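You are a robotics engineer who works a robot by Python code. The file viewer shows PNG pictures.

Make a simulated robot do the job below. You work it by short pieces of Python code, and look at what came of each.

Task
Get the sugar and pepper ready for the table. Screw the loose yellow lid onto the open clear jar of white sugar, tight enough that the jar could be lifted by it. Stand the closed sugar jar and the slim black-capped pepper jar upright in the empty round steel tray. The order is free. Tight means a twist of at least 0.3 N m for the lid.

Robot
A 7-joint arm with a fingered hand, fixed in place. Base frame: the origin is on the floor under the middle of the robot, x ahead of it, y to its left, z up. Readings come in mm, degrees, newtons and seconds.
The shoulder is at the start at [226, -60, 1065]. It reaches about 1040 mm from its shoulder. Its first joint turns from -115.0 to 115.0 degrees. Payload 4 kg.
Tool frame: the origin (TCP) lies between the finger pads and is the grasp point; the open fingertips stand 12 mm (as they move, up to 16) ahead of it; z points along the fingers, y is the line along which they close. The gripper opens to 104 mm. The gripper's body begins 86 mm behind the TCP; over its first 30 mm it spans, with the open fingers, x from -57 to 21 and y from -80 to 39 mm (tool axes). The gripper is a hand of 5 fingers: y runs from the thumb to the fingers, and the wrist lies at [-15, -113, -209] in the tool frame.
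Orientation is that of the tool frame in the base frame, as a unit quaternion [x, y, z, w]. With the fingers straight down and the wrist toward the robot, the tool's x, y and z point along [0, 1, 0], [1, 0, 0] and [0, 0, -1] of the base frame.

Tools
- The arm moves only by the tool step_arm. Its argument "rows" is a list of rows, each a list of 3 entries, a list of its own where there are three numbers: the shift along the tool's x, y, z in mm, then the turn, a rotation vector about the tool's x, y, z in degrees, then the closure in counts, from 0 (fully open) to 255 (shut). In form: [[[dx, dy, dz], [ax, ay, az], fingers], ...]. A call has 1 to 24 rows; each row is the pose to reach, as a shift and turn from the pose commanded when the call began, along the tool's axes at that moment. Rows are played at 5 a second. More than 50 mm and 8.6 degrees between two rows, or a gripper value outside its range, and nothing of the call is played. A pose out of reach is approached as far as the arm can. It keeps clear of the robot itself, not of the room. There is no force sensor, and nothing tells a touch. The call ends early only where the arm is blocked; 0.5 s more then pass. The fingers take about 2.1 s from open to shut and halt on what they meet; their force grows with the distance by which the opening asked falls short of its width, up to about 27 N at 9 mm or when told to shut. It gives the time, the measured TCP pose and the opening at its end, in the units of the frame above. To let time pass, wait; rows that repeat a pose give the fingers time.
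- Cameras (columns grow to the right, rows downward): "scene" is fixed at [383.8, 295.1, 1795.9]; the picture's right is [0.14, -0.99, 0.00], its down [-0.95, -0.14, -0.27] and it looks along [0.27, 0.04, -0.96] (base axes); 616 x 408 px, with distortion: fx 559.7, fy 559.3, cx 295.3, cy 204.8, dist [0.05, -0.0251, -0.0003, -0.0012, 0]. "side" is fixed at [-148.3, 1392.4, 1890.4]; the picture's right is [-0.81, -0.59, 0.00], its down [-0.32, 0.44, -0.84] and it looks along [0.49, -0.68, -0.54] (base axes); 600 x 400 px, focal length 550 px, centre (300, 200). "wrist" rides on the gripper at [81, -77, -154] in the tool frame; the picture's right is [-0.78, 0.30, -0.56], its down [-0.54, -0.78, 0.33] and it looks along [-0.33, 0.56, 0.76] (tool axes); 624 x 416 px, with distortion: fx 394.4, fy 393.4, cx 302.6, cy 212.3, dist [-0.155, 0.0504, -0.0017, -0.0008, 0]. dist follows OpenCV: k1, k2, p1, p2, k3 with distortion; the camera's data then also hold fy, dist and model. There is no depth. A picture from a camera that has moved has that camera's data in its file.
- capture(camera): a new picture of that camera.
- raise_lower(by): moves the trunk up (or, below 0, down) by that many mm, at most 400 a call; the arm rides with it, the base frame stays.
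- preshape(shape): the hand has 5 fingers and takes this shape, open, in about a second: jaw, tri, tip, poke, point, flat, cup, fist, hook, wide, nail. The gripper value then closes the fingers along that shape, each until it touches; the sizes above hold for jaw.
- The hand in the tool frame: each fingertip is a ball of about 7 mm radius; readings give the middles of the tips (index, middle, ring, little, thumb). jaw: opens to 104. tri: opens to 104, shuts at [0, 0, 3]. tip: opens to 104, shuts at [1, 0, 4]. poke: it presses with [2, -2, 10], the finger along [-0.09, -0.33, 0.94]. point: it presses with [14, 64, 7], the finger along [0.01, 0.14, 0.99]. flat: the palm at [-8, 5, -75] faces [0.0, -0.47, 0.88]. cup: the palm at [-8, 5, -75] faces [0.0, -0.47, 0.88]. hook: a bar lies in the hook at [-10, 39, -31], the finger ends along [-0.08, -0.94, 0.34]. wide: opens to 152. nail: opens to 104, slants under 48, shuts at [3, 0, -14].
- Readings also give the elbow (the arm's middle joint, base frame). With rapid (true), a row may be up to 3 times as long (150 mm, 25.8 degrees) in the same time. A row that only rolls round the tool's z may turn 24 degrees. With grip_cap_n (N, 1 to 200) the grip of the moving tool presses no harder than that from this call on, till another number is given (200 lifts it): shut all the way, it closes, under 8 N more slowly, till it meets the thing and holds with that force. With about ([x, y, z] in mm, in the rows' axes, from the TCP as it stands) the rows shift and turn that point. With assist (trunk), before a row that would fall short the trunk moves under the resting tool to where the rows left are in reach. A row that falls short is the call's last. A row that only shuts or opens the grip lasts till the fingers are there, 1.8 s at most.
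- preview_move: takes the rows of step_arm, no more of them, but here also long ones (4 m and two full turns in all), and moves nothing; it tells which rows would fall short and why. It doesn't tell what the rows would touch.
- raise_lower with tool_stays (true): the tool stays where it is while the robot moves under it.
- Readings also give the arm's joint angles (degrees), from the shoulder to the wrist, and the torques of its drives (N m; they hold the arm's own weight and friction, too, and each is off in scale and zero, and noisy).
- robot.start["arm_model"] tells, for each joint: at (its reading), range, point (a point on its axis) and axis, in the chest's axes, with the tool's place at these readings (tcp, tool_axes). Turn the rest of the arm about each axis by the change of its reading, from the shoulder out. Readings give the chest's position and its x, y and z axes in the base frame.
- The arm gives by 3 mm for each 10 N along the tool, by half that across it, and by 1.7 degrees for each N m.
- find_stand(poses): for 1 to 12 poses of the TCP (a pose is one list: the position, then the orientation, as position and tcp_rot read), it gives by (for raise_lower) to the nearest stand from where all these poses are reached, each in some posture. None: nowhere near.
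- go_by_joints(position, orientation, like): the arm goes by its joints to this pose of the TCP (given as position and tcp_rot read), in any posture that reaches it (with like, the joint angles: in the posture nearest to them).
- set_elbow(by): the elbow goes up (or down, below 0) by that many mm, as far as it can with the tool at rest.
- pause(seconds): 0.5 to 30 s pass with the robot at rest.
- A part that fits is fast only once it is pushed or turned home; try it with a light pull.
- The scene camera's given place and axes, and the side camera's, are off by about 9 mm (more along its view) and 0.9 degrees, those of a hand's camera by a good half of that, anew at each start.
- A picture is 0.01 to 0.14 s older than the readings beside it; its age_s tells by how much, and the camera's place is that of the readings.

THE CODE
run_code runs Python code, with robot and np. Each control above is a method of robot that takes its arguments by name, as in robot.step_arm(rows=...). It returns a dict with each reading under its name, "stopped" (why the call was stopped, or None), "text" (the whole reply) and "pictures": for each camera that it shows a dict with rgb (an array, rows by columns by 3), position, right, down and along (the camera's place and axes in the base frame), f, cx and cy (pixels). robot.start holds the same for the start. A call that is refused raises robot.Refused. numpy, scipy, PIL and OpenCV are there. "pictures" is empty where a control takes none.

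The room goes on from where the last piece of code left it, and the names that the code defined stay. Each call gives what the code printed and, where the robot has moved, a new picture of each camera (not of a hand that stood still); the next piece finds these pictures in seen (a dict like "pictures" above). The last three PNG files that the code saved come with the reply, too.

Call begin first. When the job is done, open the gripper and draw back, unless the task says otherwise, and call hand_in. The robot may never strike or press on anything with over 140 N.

Request:
begin()

```text
The code runs in /workdir/runs/start0.
t: 0.0
position: [511.0, 532.9, 1131.6]
tcp_rot: [0.707, 0.707, 0.0, -0.001]
gripper_width: 103.8
shape: jaw
fingertips: [[6.2, 58.3, 3.7], [-10.7, 58.6, 3.9], [-28.3, 58.6, 0.7], [-42.4, 57.4, -18.3], [-0.4, -59.5, 1.5]]
joint angles: [-77.2, 27.7, -5.2, 80.8, -36.7, 64.5, 86.9]
joint torques: [-0.89, -27.16, -1.94, -9.23, -1.01, 0.07, -0.18]
elbow: [280.1, 166.0, 1421.8]
trunk travel left (down, up): [-600.0, 310.0]
chest position: [227.6, 0.7, 1065.0]
chest axes: [[1.0, 0.0, -0.0007], [0.0, 1.0, -0.0007], [0.0007, 0.0007, 1.0]]
at 0 s; pictures: scene, wrist, side
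```

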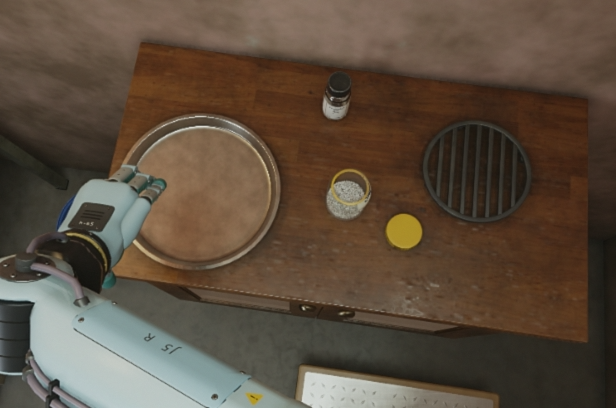

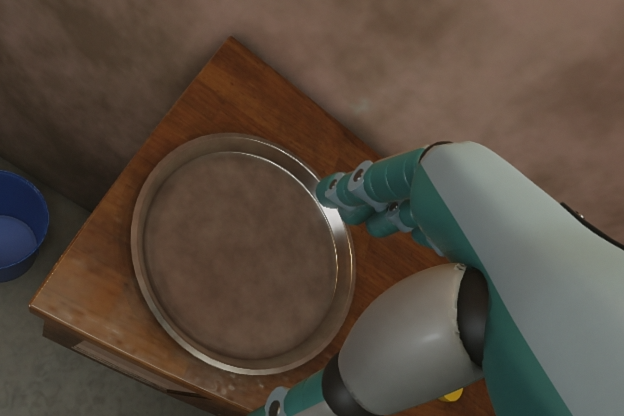

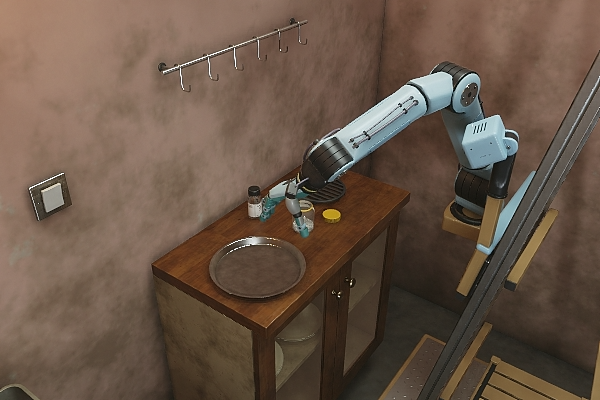

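```python
import numpy as np, cv2
from PIL import Image
s=robot.start
print(s.keys())
for k,v in s.items():
    if k not in('pictures','text'): print(k,v)
for c,p in s['pictures'].items():
    print(c,{k:v for k,v in p.items() if k!='rgb'})
def crop(img,box,sc,name):
    im=Image.fromarray(img).crop(box); im=im.resize((im.width*sc,im.height*sc),Image.BICUBIC); im.save(name)
crop(s['pictures']['scene']['rgb'],(290,50,450,270),5,'a.png')
crop(s['pictures']['side']['rgb'],(200,160,380,310),6,'b.png')
```

```text
dict_keys(['stopped', 'text', 't', 'position', 'tcp_rot', 'gripper_width', 'shape', 'fingertips', 'joint angles', 'joint torques', 'elbow', 'trunk travel left (down, up)', 'chest position', 'chest axes', 'pictures', 'arm_model'])
stopped None
t 0.0
position [511.0, 532.9, 1131.6]
tcp_rot [0.707, 0.707, 0.0, -0.001]
gripper_width 103.8
shape jaw
fingertips [[6.2, 58.3, 3.7], [-10.7, 58.6, 3.9], [-28.3, 58.6, 0.7], [-42.4, 57.4, -18.3], [-0.4, -59.5, 1.5]]
joint angles [-77.2, 27.7, -5.2, 80.8, -36.7, 64.5, 86.9]
joint torques [-0.89, -27.16, -1.94, -9.23, -1.01, 0.07, -0.18]
elbow [280.1, 166.0, 1421.8]
trunk travel left (down, up) [-600.0, 310.0]
chest position [227.6, 0.7, 1065.0]
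chest axes [[1.0, 0.0, -0.0007], [0.0, 1.0, -0.0007], [0.0007, 0.0007, 1.0]]
arm_model {'at': [-77.16, 27.68, -5.25, 80.78, -36.71, 64.48, 86.91], 'range': [[-112.0, 112.0], [-18.0, 155.0], [-147.0, 147.0], [2.0, 147.0], [-164.0, 164.0], [-115.0, 115.0], [-172.0, 172.0]], 'point': [[-0.7, -60.7, -99.5], [-0.7, -60.8, 0.5], [12.3, -3.2, 113.2], [54.2, 164.6, 357.6], [92.3, 285.6, 357.8], [168.6, 516.1, 277.5], [210.7, 516.1, 221.7]], 'axis': [[0.0007, 0.0007, -1.0], [-0.975, 0.2223, -0.0005], [0.1027, 0.4523, 0.8859], [-0.9529, 0.3003, -0.0429], [0.2983, 0.9014, -0.314], [-0.7971, 0.0543, -0.6014], [0.6023, 0.0007, -0.7983]], 'slides': [False, False, False, False, False, False, False], 'tcp': [282.2, 531.2, 68.4], 'tool_axes': [[-0.0001, 1.0, 0.0008], [1.0, 0.0001, 0.0006], [0.0006, 0.0008, -1.0]]}
scene {'position': array([ 383.8,  295.1, 1795.9]), 'right': array([ 0.1425, -0.9898,  0.    ]), 'down': array([-0.9534, -0.1372, -0.2688]), 'along': array([ 0.2661,  0.0383, -0.9632]), 'f': 559.7, 'cx': 295.3, 'cy': 204.8, 'fy': 559.3, 'dist': array([ 0.05  , -0.0251, -0.0003, -0.0012,  0.    ]), 'model': 'radial', 'age_s': 0.024}
wrist {'position': array([ 432. ,  613.6, 1285.4]), 'right': array([ 0.2984, -0.7758,  0.5558]), 'down': array([-0.7767, -0.5359, -0.331 ]), 'along': array([ 0.5547, -0.333 , -0.7625]), 'f': 394.4, 'cx': 302.6, 'cy': 212.3, 'fy': 393.4, 'dist': array([-0.155 ,  0.0504, -0.0017, -0.0008,  0.    ]), 'model': 'radial', 'age_s': 0.05}
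side {'position': array([-148.3, 1392.4, 1890.4]), 'right': array([-0.8108, -0.5854,  0.    ]), 'down': array([-0.315 ,  0.4363, -0.8429]), 'along': array([ 0.4934, -0.6834, -0.5381]), 'f': 549.5, 'cx': 300.0, 'cy': 200.0, 'age_s': 0.025}
at 0 s; pictures: a.png, b.png
```

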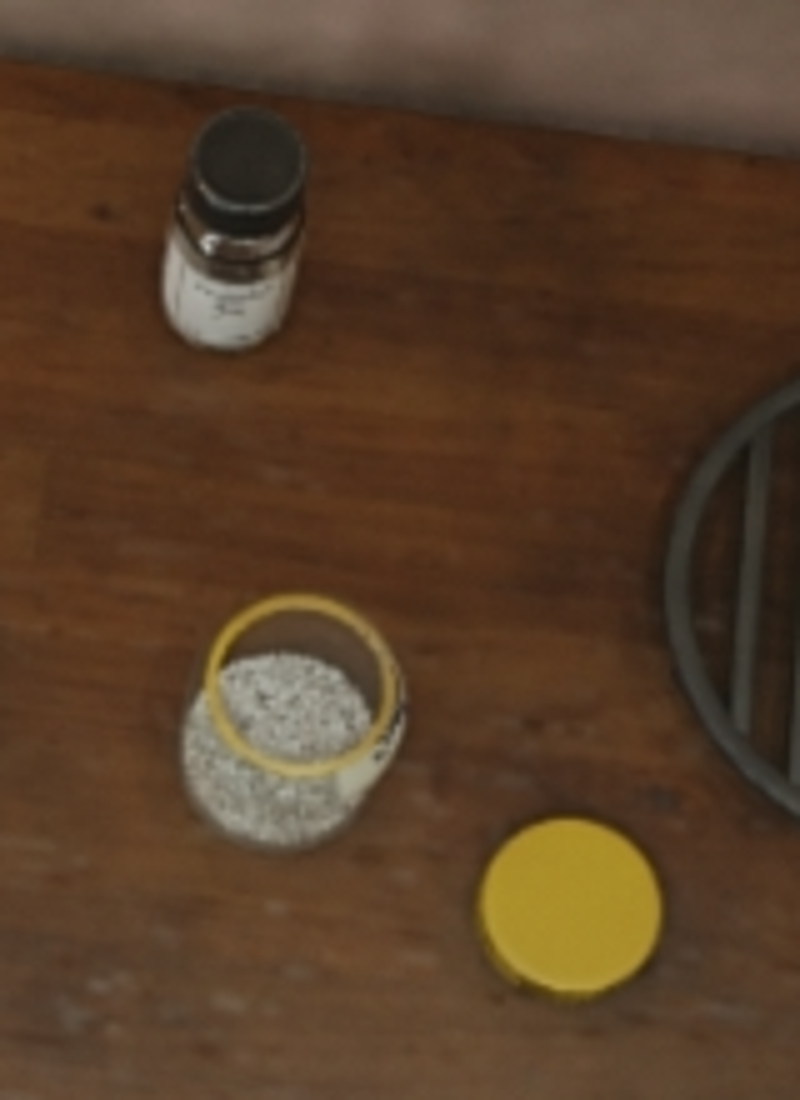

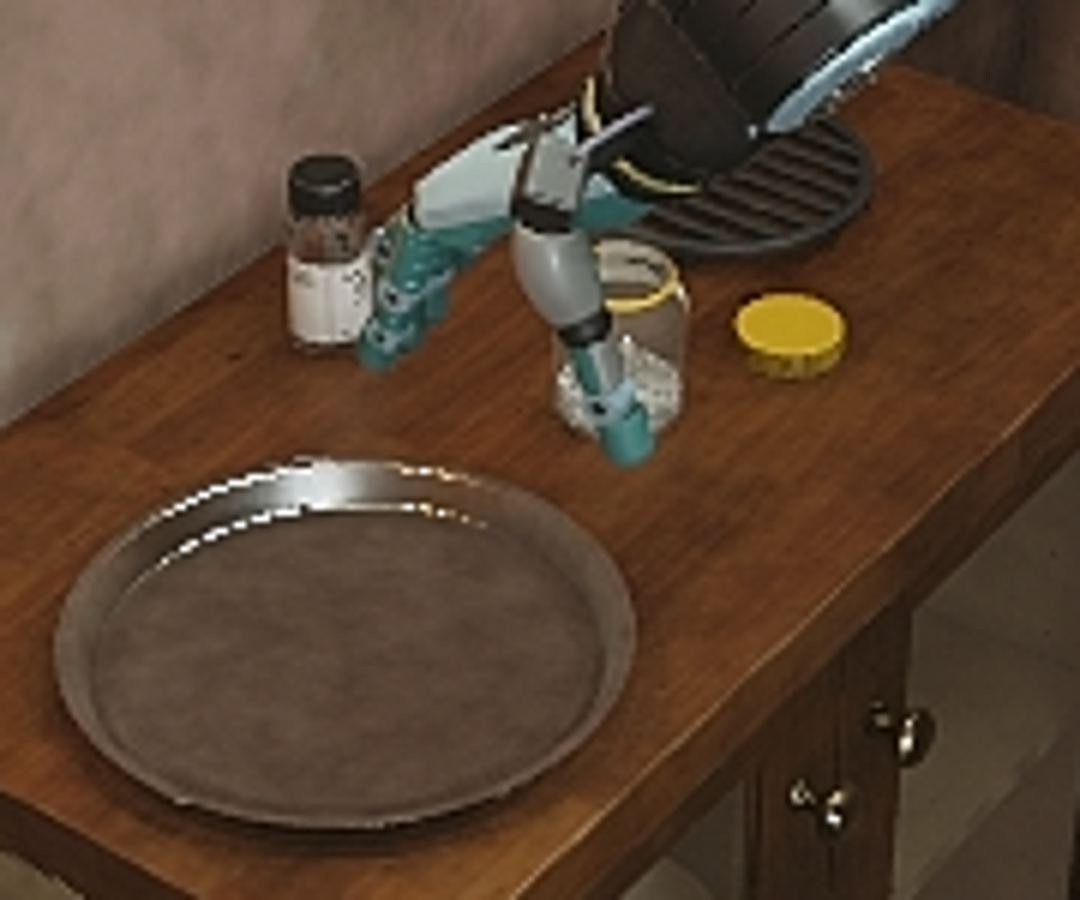

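```python
from scipy.spatial.transform import Rotation as Rot
from scipy.optimize import least_squares
def Kd(p):
    K=np.array([[p['f'],0,p['cx']],[0,p.get('fy',p['f']),p['cy']],[0,0,1.]]); d=np.array(p.get('dist',np.zeros(5)),float); return K,d
def camR(p):
    M=np.array([p['right'],p['down'],p['along']],float); u,_,vt=np.linalg.svd(M); return u@vt
def ray(p,uv):
    K,d=Kd(p); n=cv2.undistortPointsIter(np.array(uv,float).reshape(-1,1,2),K,d,None,None,(3,50,1e-9)).reshape(-1,2)
    r=np.c_[n,np.ones(len(n))]@camR(p); r/=np.linalg.norm(r,axis=1)[:,None]; return r if np.ndim(uv)>1 else r[0]
def proj(p,X):
    K,d=Kd(p); Xc=(np.array(X,float).reshape(-1,3)-p['position'])@camR(p).T
    uv,_=cv2.projectPoints(Xc,np.zeros(3),np.zeros(3),K,d); uv=uv.reshape(-1,2); return uv if np.ndim(X)>1 else uv[0]
def onz(p,uv,z):
    r=ray(p,uv); t=(z-p['position'][2])/r[...,2]; return p['position']+r*np.expand_dims(t,-1)
def tri(*obs):
    A=np.zeros((3,3));b=np.zeros(3)
    for p,uv in obs:
        r=ray(p,uv);M=np.eye(3)-np.outer(r,r);A+=M;b+=M@p['position']
    X=np.linalg.solve(A,b)
    return X.round(1),[round(float(np.linalg.norm(np.cross(X-p['position'],ray(p,uv)))),1) for p,uv in obs]
P0=s['pictures'];sc,sd,wr=P0['scene'],P0['side'],P0['wrist']
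A=lambda x,y:(290+x/5-.5+.1,50+y/5-.5+.1)
B=lambda x,y:(200+x/6-.5+.1,160+y/6-.5+.1)
print('lid',tri((sc,A(571,903)),(sd,B(790,324))))
print('pep top',tri((sc,A(250,158)),(sd,B(325,173))))
print('jar top',tri((sc,A(301,685)),(sd,B(622,273))))
print('corner FL',tri((sc,(141,41)),(sd,(152,264)),(wr,(231,36))))
print('corner NL',tri((sd,(266,328)),(wr,(28,305))))
print('corner NR',tri((sc,(587,341)),(sd,(410,194))))
```

```text
lid (array([616.8, 152.5, 909.6]), [5.9, 5.9])
pep top (array([820.5, 288.6, 996.8]), [5.5, 5.5])
jar top (array([655.9, 251.7, 978.8]), [6.1, 6.1])
corner FL (array([900.7, 649.7, 896.2]), [4.0, 4.7, 2.8])
corner NL (array([478.5, 653. , 899.7]), [8.1, 8.1])
corner NR (array([ 487.1, -152.5,  878.3]), [5.9, 5.9])
at 0 s; pictures: none, as the robot has not moved
```

```python
R0=np.array([[0,1,0],[1,0,0],[0,0,-1.]])  # columns: tool axes in base
def Rz(a): return Rot.from_euler('z',a,degrees=True).as_matrix()
def Rv(v): return Rot.from_rotvec(v,degrees=True).as_matrix()
class St: pass
S=St(); S.p=np.array(s['position']); S.R=Rot.from_quat(s['tcp_rot']).as_matrix(); S.g=0; S.last=s
LOG=[]
def upd(r,show=True):
    S.last=r; S.mp=np.array(r['position']); S.mR=Rot.from_quat(r['tcp_rot']).as_matrix(); LOG.append({k:v for k,v in r.items() if k!='pictures'})
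    if show:
        e=Rot.from_matrix(S.mR@S.R.T).as_rotvec(degrees=True)
        print('t',r['t'],'pos',r['position'],'dp',(S.mp-S.p).round(1),'drot',e.round(2),'w',r['gripper_width'],'stop',r['stopped'])
        print('   q',r['joint angles'],'tau',r['joint torques'])
    return r
def sync(): S.p=S.mp.copy(); S.R=S.mR.copy()
def rows_for(poses):
    out=[]
    for p,R,g in poses:
        out.append([(S.R.T@(np.array(p)-S.p)).round(3).tolist(),Rot.from_matrix(S.R.T@R).as_rotvec(degrees=True).round(3).tolist(),int(round(g))])
    return out
def play(poses,show=True,**kw):
    for i in range(0,len(poses),24):
        ch=poses[i:i+24]
        r=robot.step_arm(rows=rows_for(ch),**kw)
        S.p=np.array(ch[-1][0],float);S.R=ch[-1][1].copy();S.g=ch[-1][2]
        upd(r,show)
        if r['stopped']:
            print('STOPPED',r['text']); sync(); break
    return r
def interp(p=None,R=None,g=None,mm=35,deg=7,p0=None,R0_=None,g0=None):
    p0=S.p if p0 is None else p0; Ra=S.R if R0_ is None else R0_; g0=S.g if g0 is None else g0
    p=p0 if p is None else np.array(p,float); R=Ra if R is None else R; g=g0 if g is None else g
    v=Rot.from_matrix(Ra.T@R).as_rotvec(degrees=True)
    n=max(1,int(np.ceil(max(np.linalg.norm(p-p0)/mm,np.linalg.norm(v)/deg))))
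    return [(p0+(p-p0)*k/n,Ra@Rv(v*k/n),g) for k in range(1,n+1)]
def go(p=None,R=None,g=None,mm=35,deg=7,**kw): return play(interp(p,R,g,mm,deg),**kw)
V=[]
def snap(cam='wrist'):
    r=robot.capture(camera=cam); p=dict(r['pictures'][cam]); p['cam']=cam; p['tcp']=S.mp.copy(); p['R']=S.mR.copy(); V.append(p); return p
def save(p,name,sc=2,box=None):
    im=Image.fromarray(p['rgb']); 
    if box: im=im.crop(box)
    im.resize((im.width*sc,im.height*sc),Image.BICUBIC).save(name)
r=go([520,300,1110],R0)
print(r['text'])
p=snap(); save(p,'a.png')
```

```text
t 2.8 pos [518.9, 298.4, 1109.8] dp [-1.1 -1.6 -0.2] drot [-0.    0.16  0.  ] w 103.8 stop None
   q [-71.8, 1.4, -9.4, 121.2, -45.2, 48.3, 90.8] tau [-0.87, -13.46, -0.69, -9.46, -0.75, 0.17, -0.21]
t: 2.8
position: [518.9, 298.4, 1109.8]
tcp_rot: [0.707, 0.707, -0.001, -0.001]
gripper_width: 103.8
shape: jaw
fingertips: [[6.2, 58.3, 3.7], [-10.7, 58.6, 3.9], [-28.3, 58.6, 0.7], [-42.4, 57.4, -18.3], [-0.4, -59.5, 1.5]]
joint angles: [-71.8, 1.4, -9.4, 121.2, -45.2, 48.3, 90.8]
joint torques: [-0.87, -13.46, -0.69, -9.46, -0.75, 0.17, -0.21]
elbow: [247.3, -13.1, 1488.5]
joints allow a turn about the tool's z of: [140.0, -40.0]
trunk travel left (down, up): [-600.0, 310.0]
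chest position: [227.0, -0.8, 1064.4]
chest axes: [[1.0, 0.0, -0.0007], [0.0, 1.0, -0.0002], [0.0007, 0.0002, 1.0]]
at 3 s; pictures: scene, wrist, side, a.png
```

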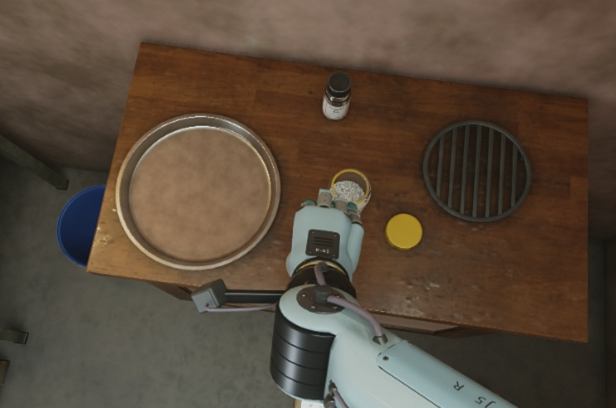

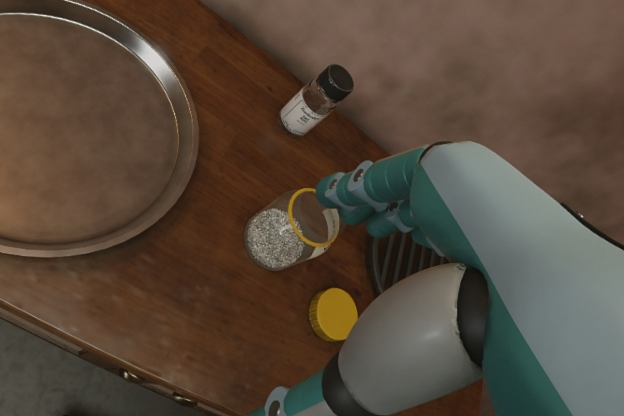

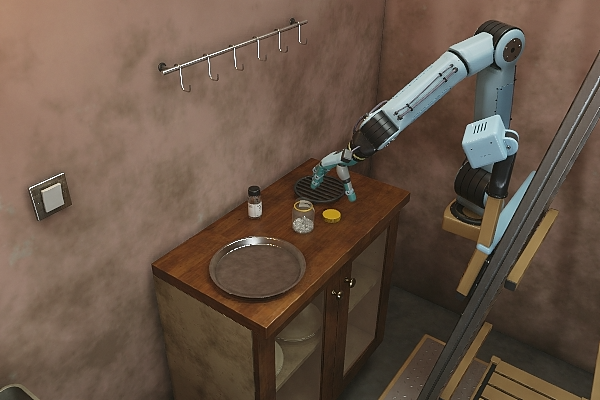

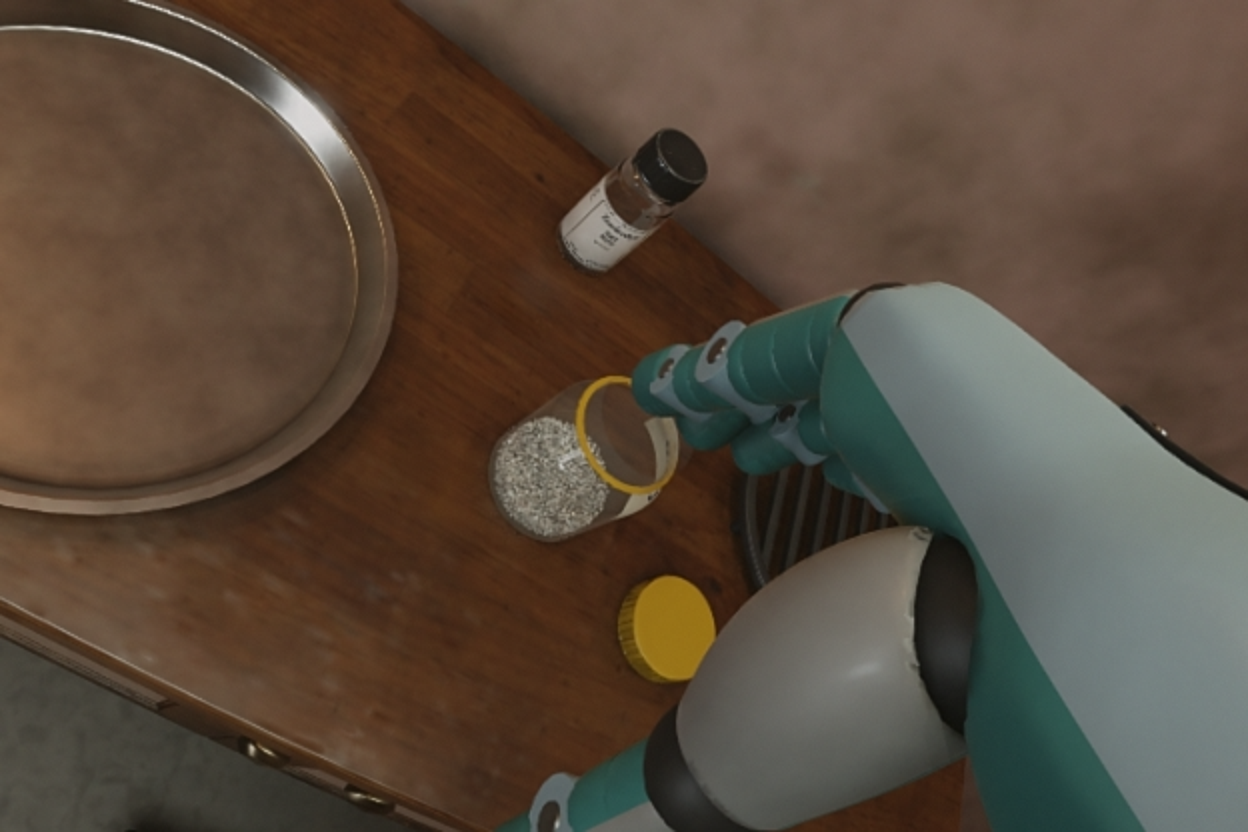

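```python
r=go([560,220,1060],R0); p=snap(); save(p,'a.png')
r=go([640,160,1060],R0); p=snap(); save(p,'b.png')
r=go([560,130,1040],R0); p=snap(); save(p,'c.png')
print(r['text'])
```

```text
t 4.0 pos [559.7, 219.6, 1059.7] dp [-0.3 -0.4 -0.3] drot [-0.    0.16 -0.  ] w 103.8 stop None
   q [-64.8, -0.6, -14.4, 132.2, -53.7, 35.2, 91.9] tau [-0.48, -11.07, -0.41, -8.0, -0.7, 0.13, -0.16]
t 5.2 pos [640.5, 157.6, 1061.1] dp [ 0.5 -2.4  1.1] drot [-0.08  0.24  0.08] w 103.7 stop None
   q [-55.3, 1.9, -21.7, 129.2, -49.0, 25.3, 74.5] tau [-0.64, -11.34, -0.87, -8.23, -0.51, -0.18, -0.16]
t 6.5 pos [563.2, 127.7, 1041.4] dp [ 3.2 -2.3  1.4] drot [-0.08  0.08 -0.  ] w 103.7 stop None
   q [-61.0, -7.6, -21.5, 142.5, -62.9, 28.4, 91.8] tau [-0.99, -5.77, -0.01, -8.51, -0.42, 0.17, -0.18]
t: 6.5
position: [563.2, 127.7, 1041.4]
tcp_rot: [0.707, 0.707, -0.001, 0.0]
gripper_width: 103.7
shape: jaw
fingertips: [[6.2, 58.3, 3.7], [-10.7, 58.6, 3.9], [-28.3, 58.6, 0.7], [-42.4, 57.4, -18.3], [-0.4, -59.5, 1.5]]
joint angles: [-61.0, -7.6, -21.5, 142.5, -62.9, 28.4, 91.8]
joint torques: [-0.99, -5.77, -0.01, -8.51, -0.42, 0.17, -0.18]
elbow: [230.9, -85.0, 1489.8]
joints allow a turn about the tool's z of: [200.0, -20.0]
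trunk travel left (down, up): [-600.0, 310.0]
chest position: [227.0, -1.0, 1064.7]
chest axes: [[1.0, 0.0, -0.0007], [0.0, 1.0, 0.0001], [0.0007, -0.0001, 1.0]]
at 7 s; pictures: scene, wrist, side, a.png, b.png, c.png
```

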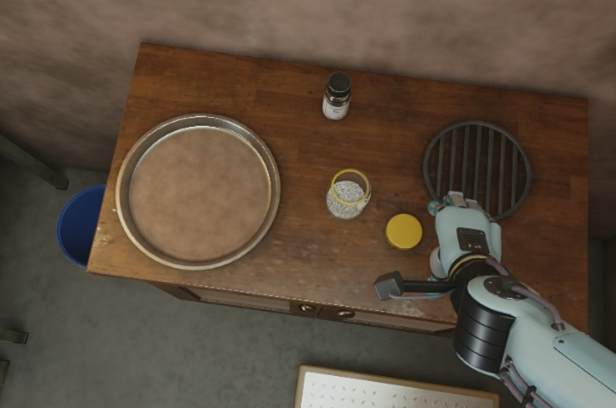

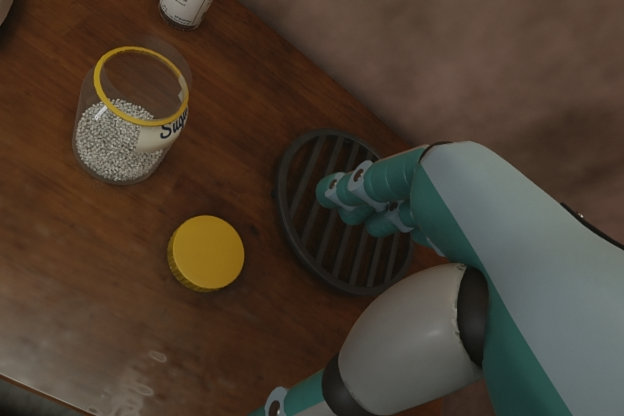

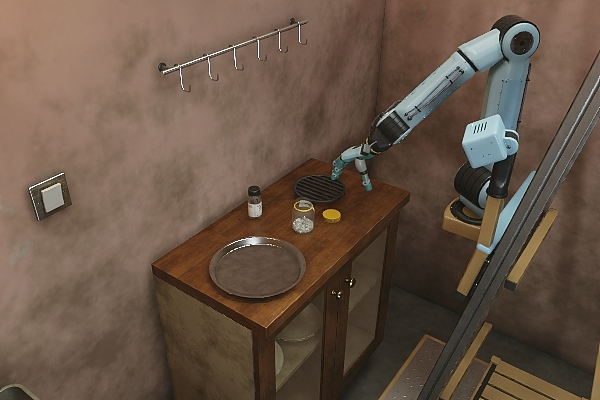

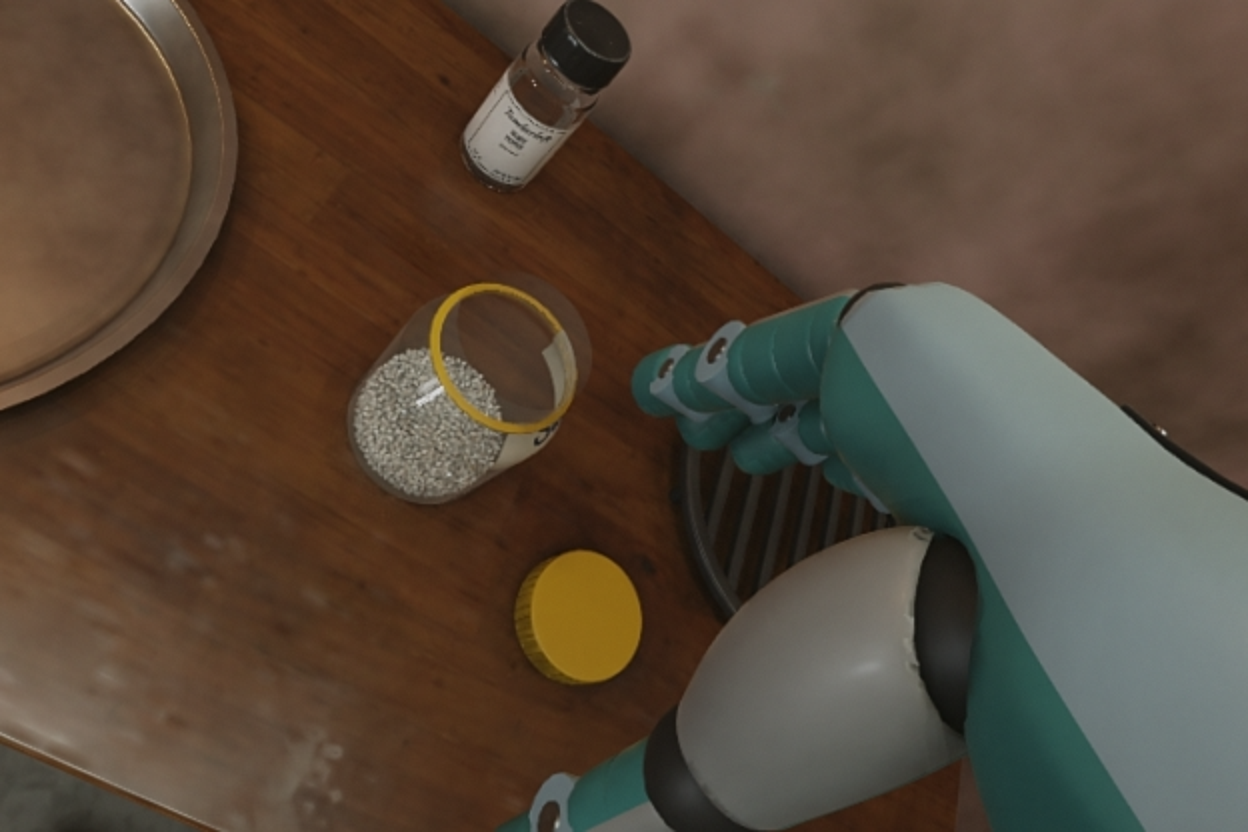

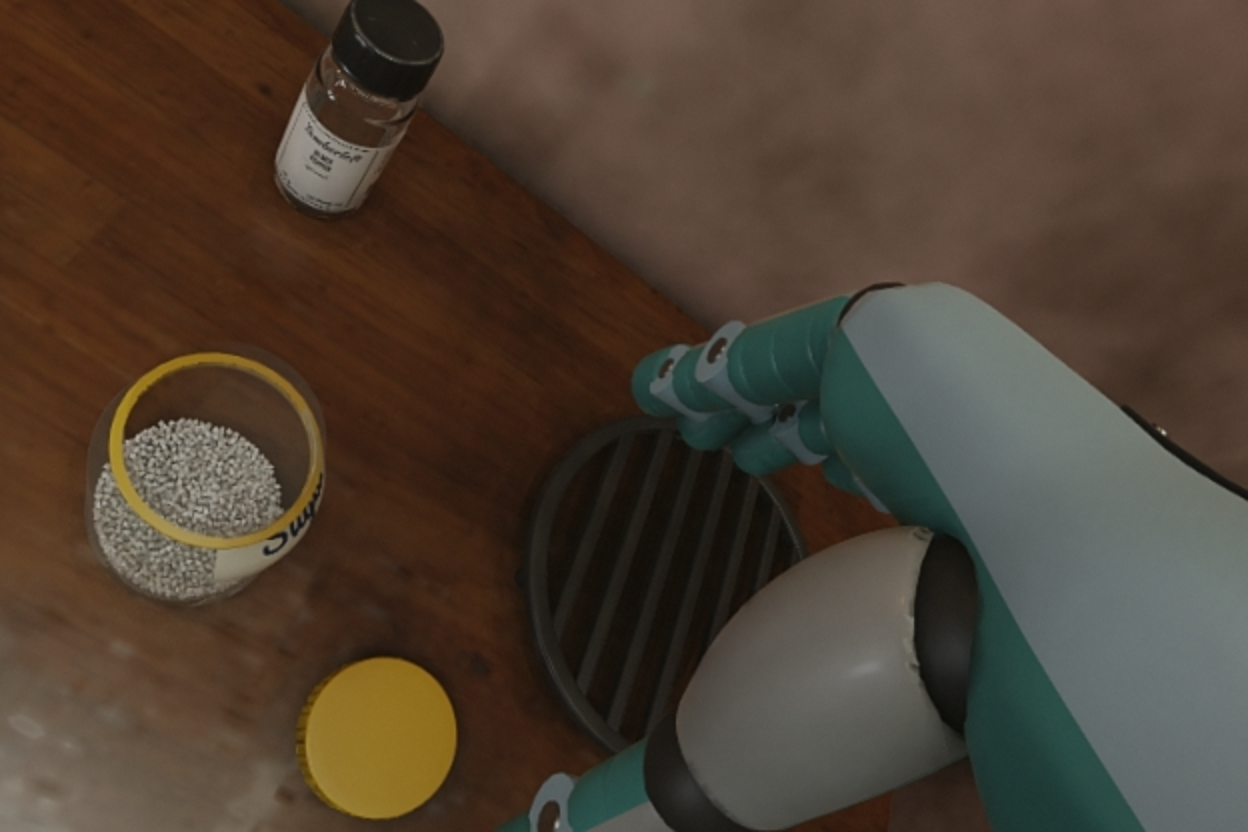

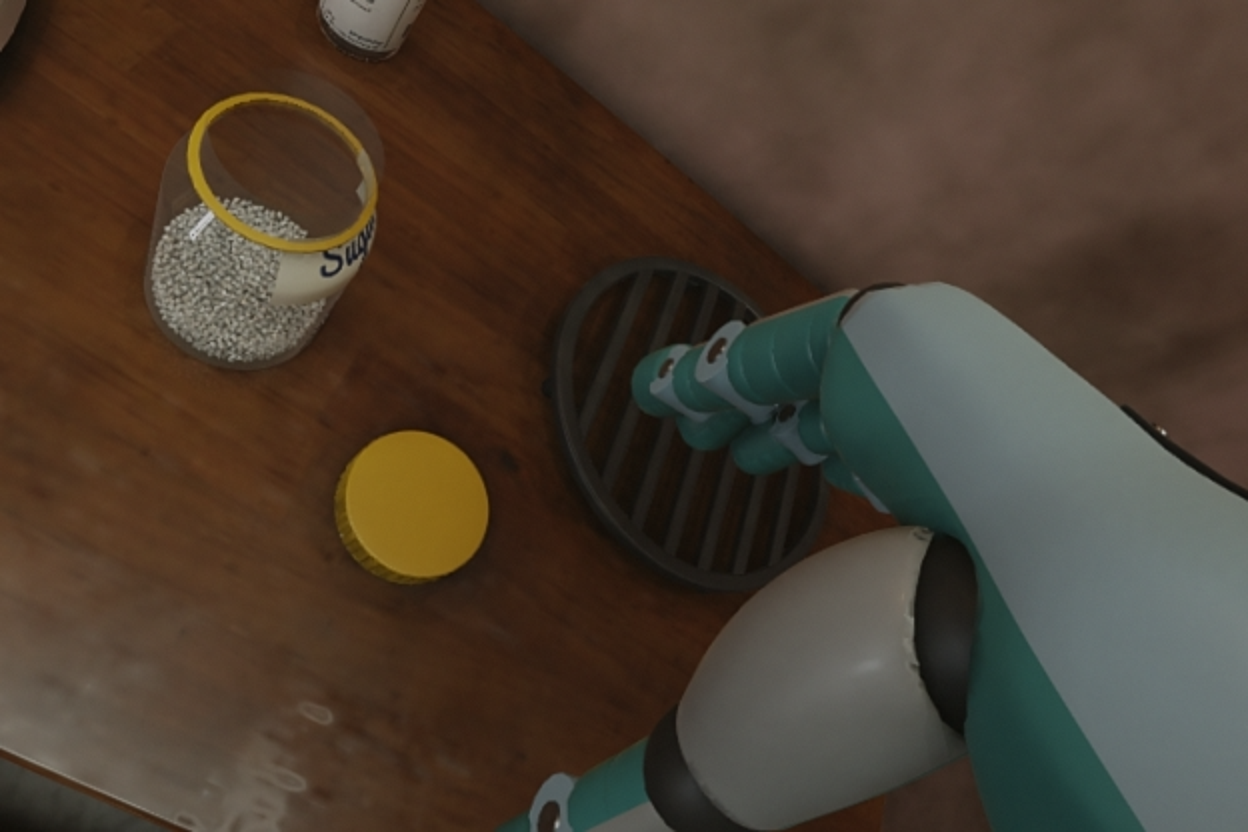

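```python
def RY(a): return Rz(-a)@R0   # a: clockwise from above
mid=np.array([636,200,0.])
r=go([600,200,1075],R0)
for a,n in((45,'a'),(90,'b'),(135,'c')):
    pp=mid-Rz(-a)@np.array([65,35,0]); pp[2]=1075
    ps=interp(pp,RY(a))
    pr=robot.preview_move(rows=rows_for(ps)); print(pr['text'])
    r=play(ps); p=snap(); save(p,n+'.png')
print(r['text'])
```

```text
t 7.7 pos [600.5, 196.3, 1074.5] dp [ 0.5 -3.7 -0.5] drot [ 0.    0.16 -0.16] w 103.7 stop None
   q [-62.9, -0.5, -19.9, 129.2, -49.7, 32.7, 81.3] tau [-0.7, -10.22, -0.51, -8.33, -0.75, -0.14, -0.16]
every row is in reach
fingertips at the last pose, as now bent (base frame): [[609.0, 184.0, 1073.0], [597.0, 171.0, 1072.0], [585.0, 159.0, 1076.0], [573.0, 150.0, 1095.0], [522.0, 262.0, 1074.0]]
t 9.6 pos [563.9, 219.6, 1074.7] dp [-1.4 -1.6 -0.3] drot [-0.12 -0.3  -0.08] w 103.7 stop None
   q [-68.1, 8.8, -14.4, 118.5, -38.7, 65.2, 119.4] tau [-1.27, -14.64, -0.92, -8.33, -0.78, 0.56, -0.06]
every row is in reach
fingertips at the last pose, as now bent (base frame): [[605.0, 206.0, 1073.0], [588.0, 205.0, 1072.0], [571.0, 205.0, 1076.0], [556.0, 207.0, 1095.0], [599.0, 323.0, 1074.0]]
t 11.5 pos [600.5, 264.8, 1075.1] dp [-0.5 -0.2  0.1] drot [-0.46 -0.11 -0.11] w 103.7 stop None
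   q [-65.9, 26.6, -20.7, 93.4, -16.3, 89.1, 139.5] tau [0.29, -24.76, -3.56, -8.18, -0.6, 0.84, -0.27]
every row is in reach
fingertips at the last pose, as now bent (base frame): [[619.0, 225.0, 1073.0], [606.0, 236.0, 1072.0], [594.0, 248.0, 1076.0], [585.0, 260.0, 1095.0], [697.0, 312.0, 1074.0]]
t 13.7 pos [655.8, 271.1, 1076.2] dp [-1.4  0.4  1.2] drot [0.13 0.32 0.08] w 103.7 stop None
   q [-56.1, 39.2, -27.4, 73.6, 7.6, 107.0, 163.4] tau [-1.09, -30.51, -4.11, -7.79, -0.31, 0.82, -0.22]
t: 13.7
position: [655.8, 271.1, 1076.2]
tcp_rot: [0.924, -0.382, -0.003, 0.0]
gripper_width: 103.7
shape: jaw
fingertips: [[6.2, 58.3, 3.7], [-10.7, 58.6, 3.9], [-28.3, 58.6, 0.7], [-42.4, 57.4, -18.3], [-0.4, -59.5, 1.5]]
joint angles: [-56.1, 39.2, -27.4, 73.6, 7.6, 107.0, 163.4]
joint torques: [-1.09, -30.51, -4.11, -7.79, -0.31, 0.82, -0.22]
elbow: [407.7, 178.2, 1372.5]
joints allow a turn about the tool's z of: [20.0, -160.0]
trunk travel left (down, up): [-600.0, 310.0]
chest position: [227.2, -0.4, 1064.6]
chest axes: [[1.0, 0.0, -0.0009], [0.0, 1.0, -0.0006], [0.0009, 0.0006, 1.0]]
at 14 s; pictures: scene, wrist, side, a.png, b.png, c.png
```

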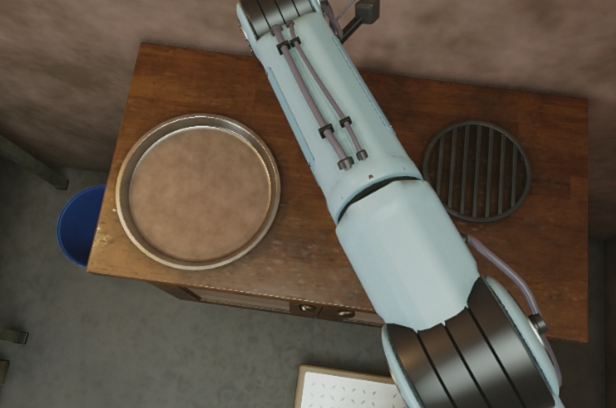

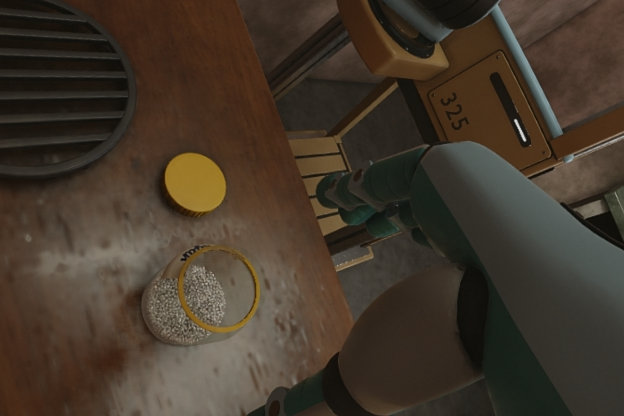

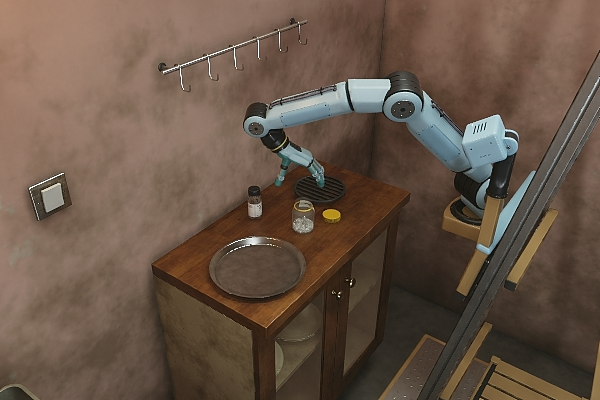

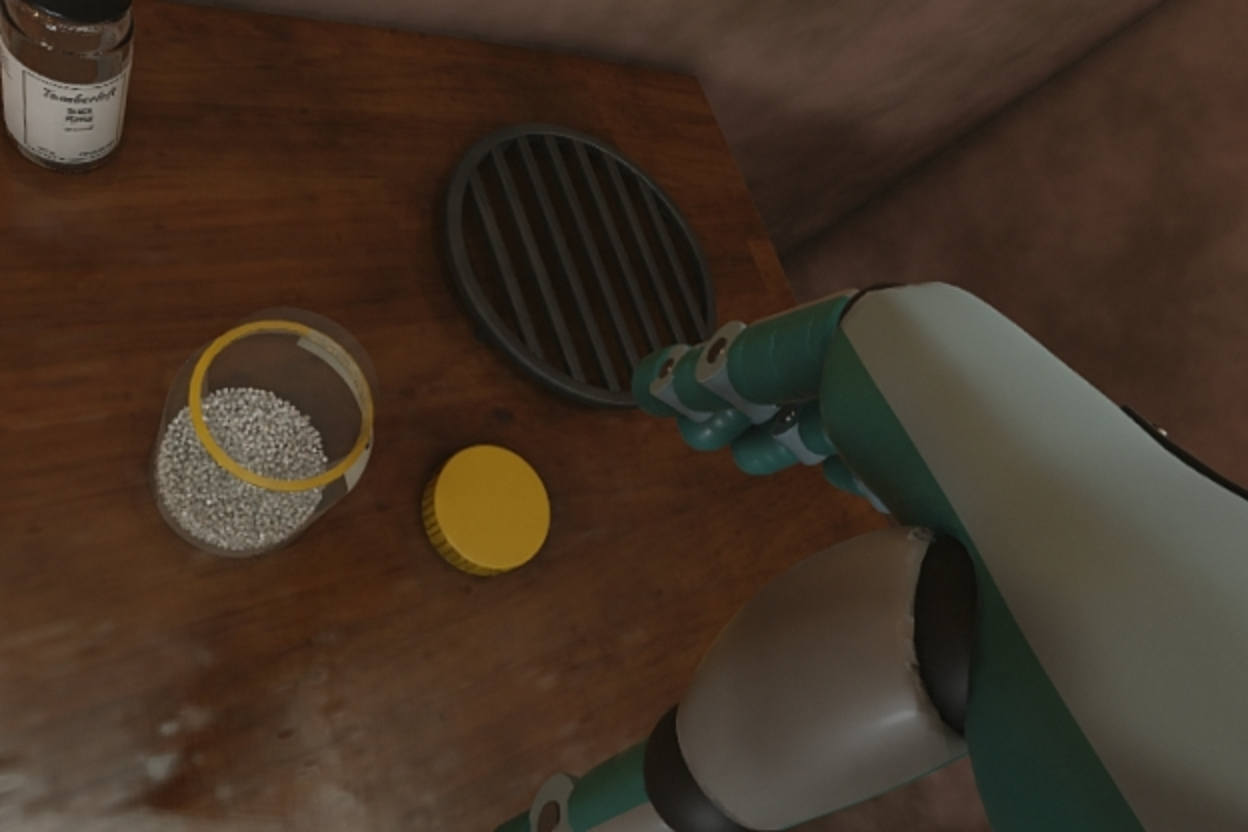

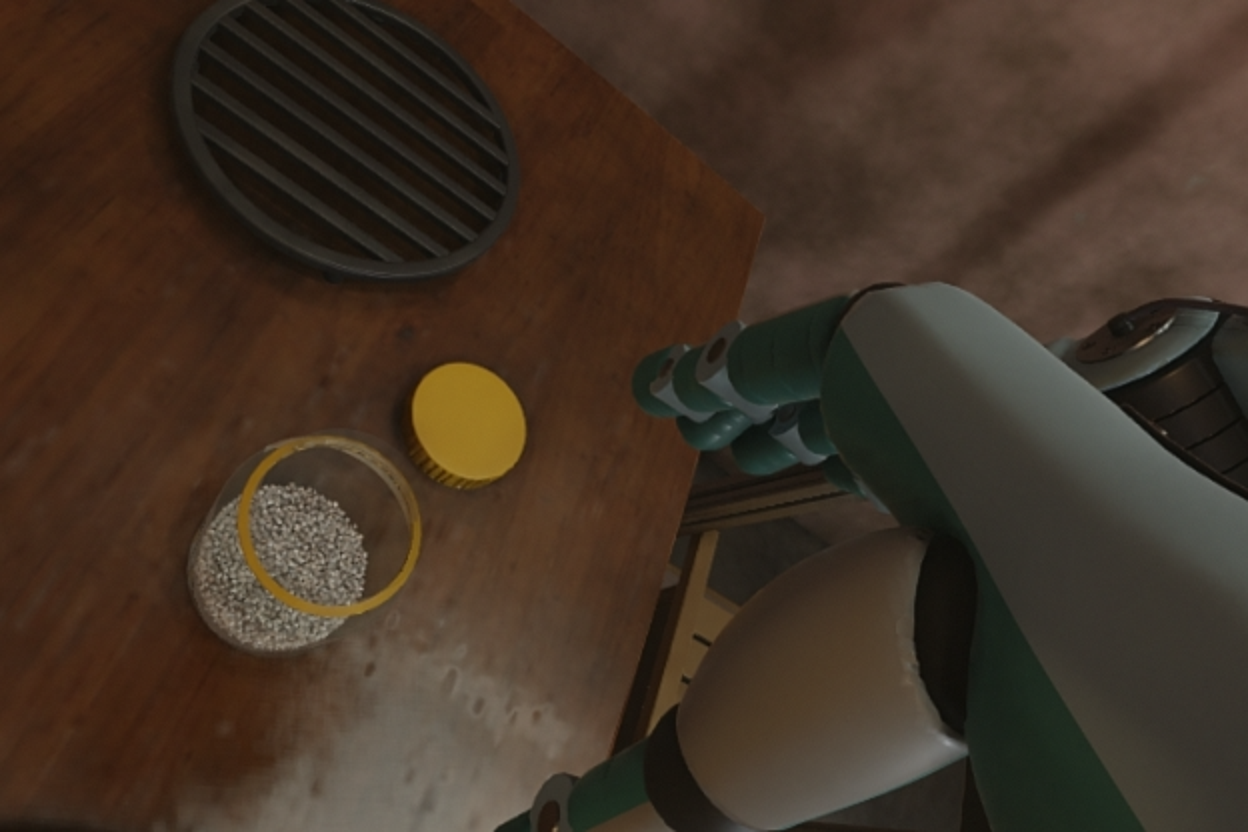

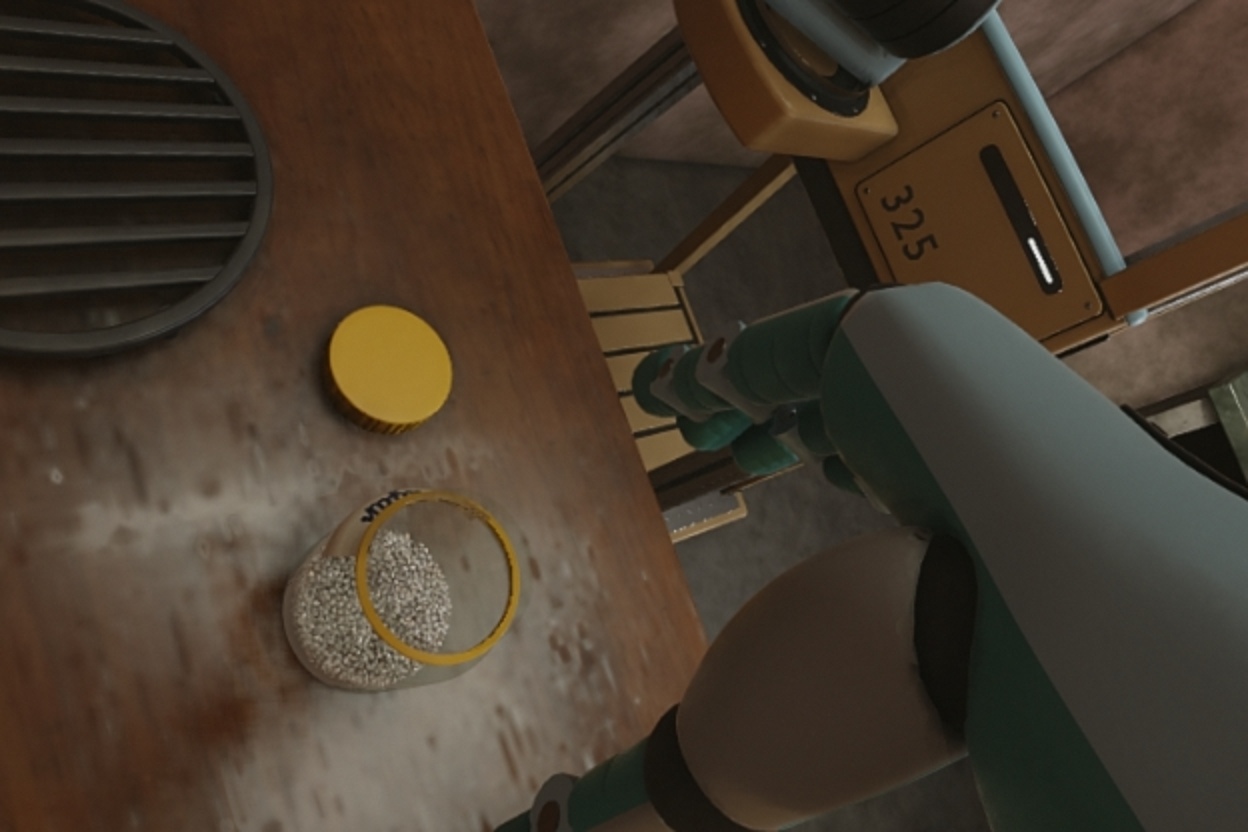

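```python
r=go([600,265,1075],RY(90)); r=go([565,221,1075],RY(45)); r=go([580,130,1075],RY(0))
def save2(p,name,box,sc=6,gam=0.7):
    im=(255*(p['rgb']/255.)**gam).astype(np.uint8)
    im=Image.fromarray(im).crop(box); im.resize((im.width*sc,im.height*sc),Image.LANCZOS).save(name)
save2(V[1],'a.png',(160,125,310,265),7)
save2(V[3],'b.png',(60,25,210,195),6)
p=snap('side'); save2(p,'c.png',(235,175,355,245),10)
```

```text
t 15.9 pos [599.3, 264.2, 1075.7] dp [-0.7 -0.8  0.7] drot [-0.11  0.23 -0.  ] w 103.7 stop None
   q [-66.3, 26.4, -21.2, 93.8, -16.0, 88.9, 139.1] tau [-1.21, -25.29, -2.77, -7.94, -0.71, 0.78, -0.14]
t 17.7 pos [564.4, 219.7, 1078.1] dp [-0.6 -1.3  3.1] drot [-0.19  0.17  0.18] w 103.7 stop None
   q [-69.6, 8.7, -16.4, 117.9, -38.0, 65.5, 118.0] tau [-0.39, -15.82, -1.55, -8.02, -1.04, 0.45, -0.16]
t 19.7 pos [579.2, 129.2, 1076.2] dp [-0.8 -0.8  1.2] drot [-0.16 -0.16 -0.  ] w 103.7 stop None
   q [-62.3, -9.3, -23.3, 137.2, -54.4, 32.2, 80.5] tau [-0.48, -6.13, -0.07, -8.82, -0.58, -0.15, -0.26]
at 20 s; pictures: scene, wrist, side, a.png, b.png, c.png
```

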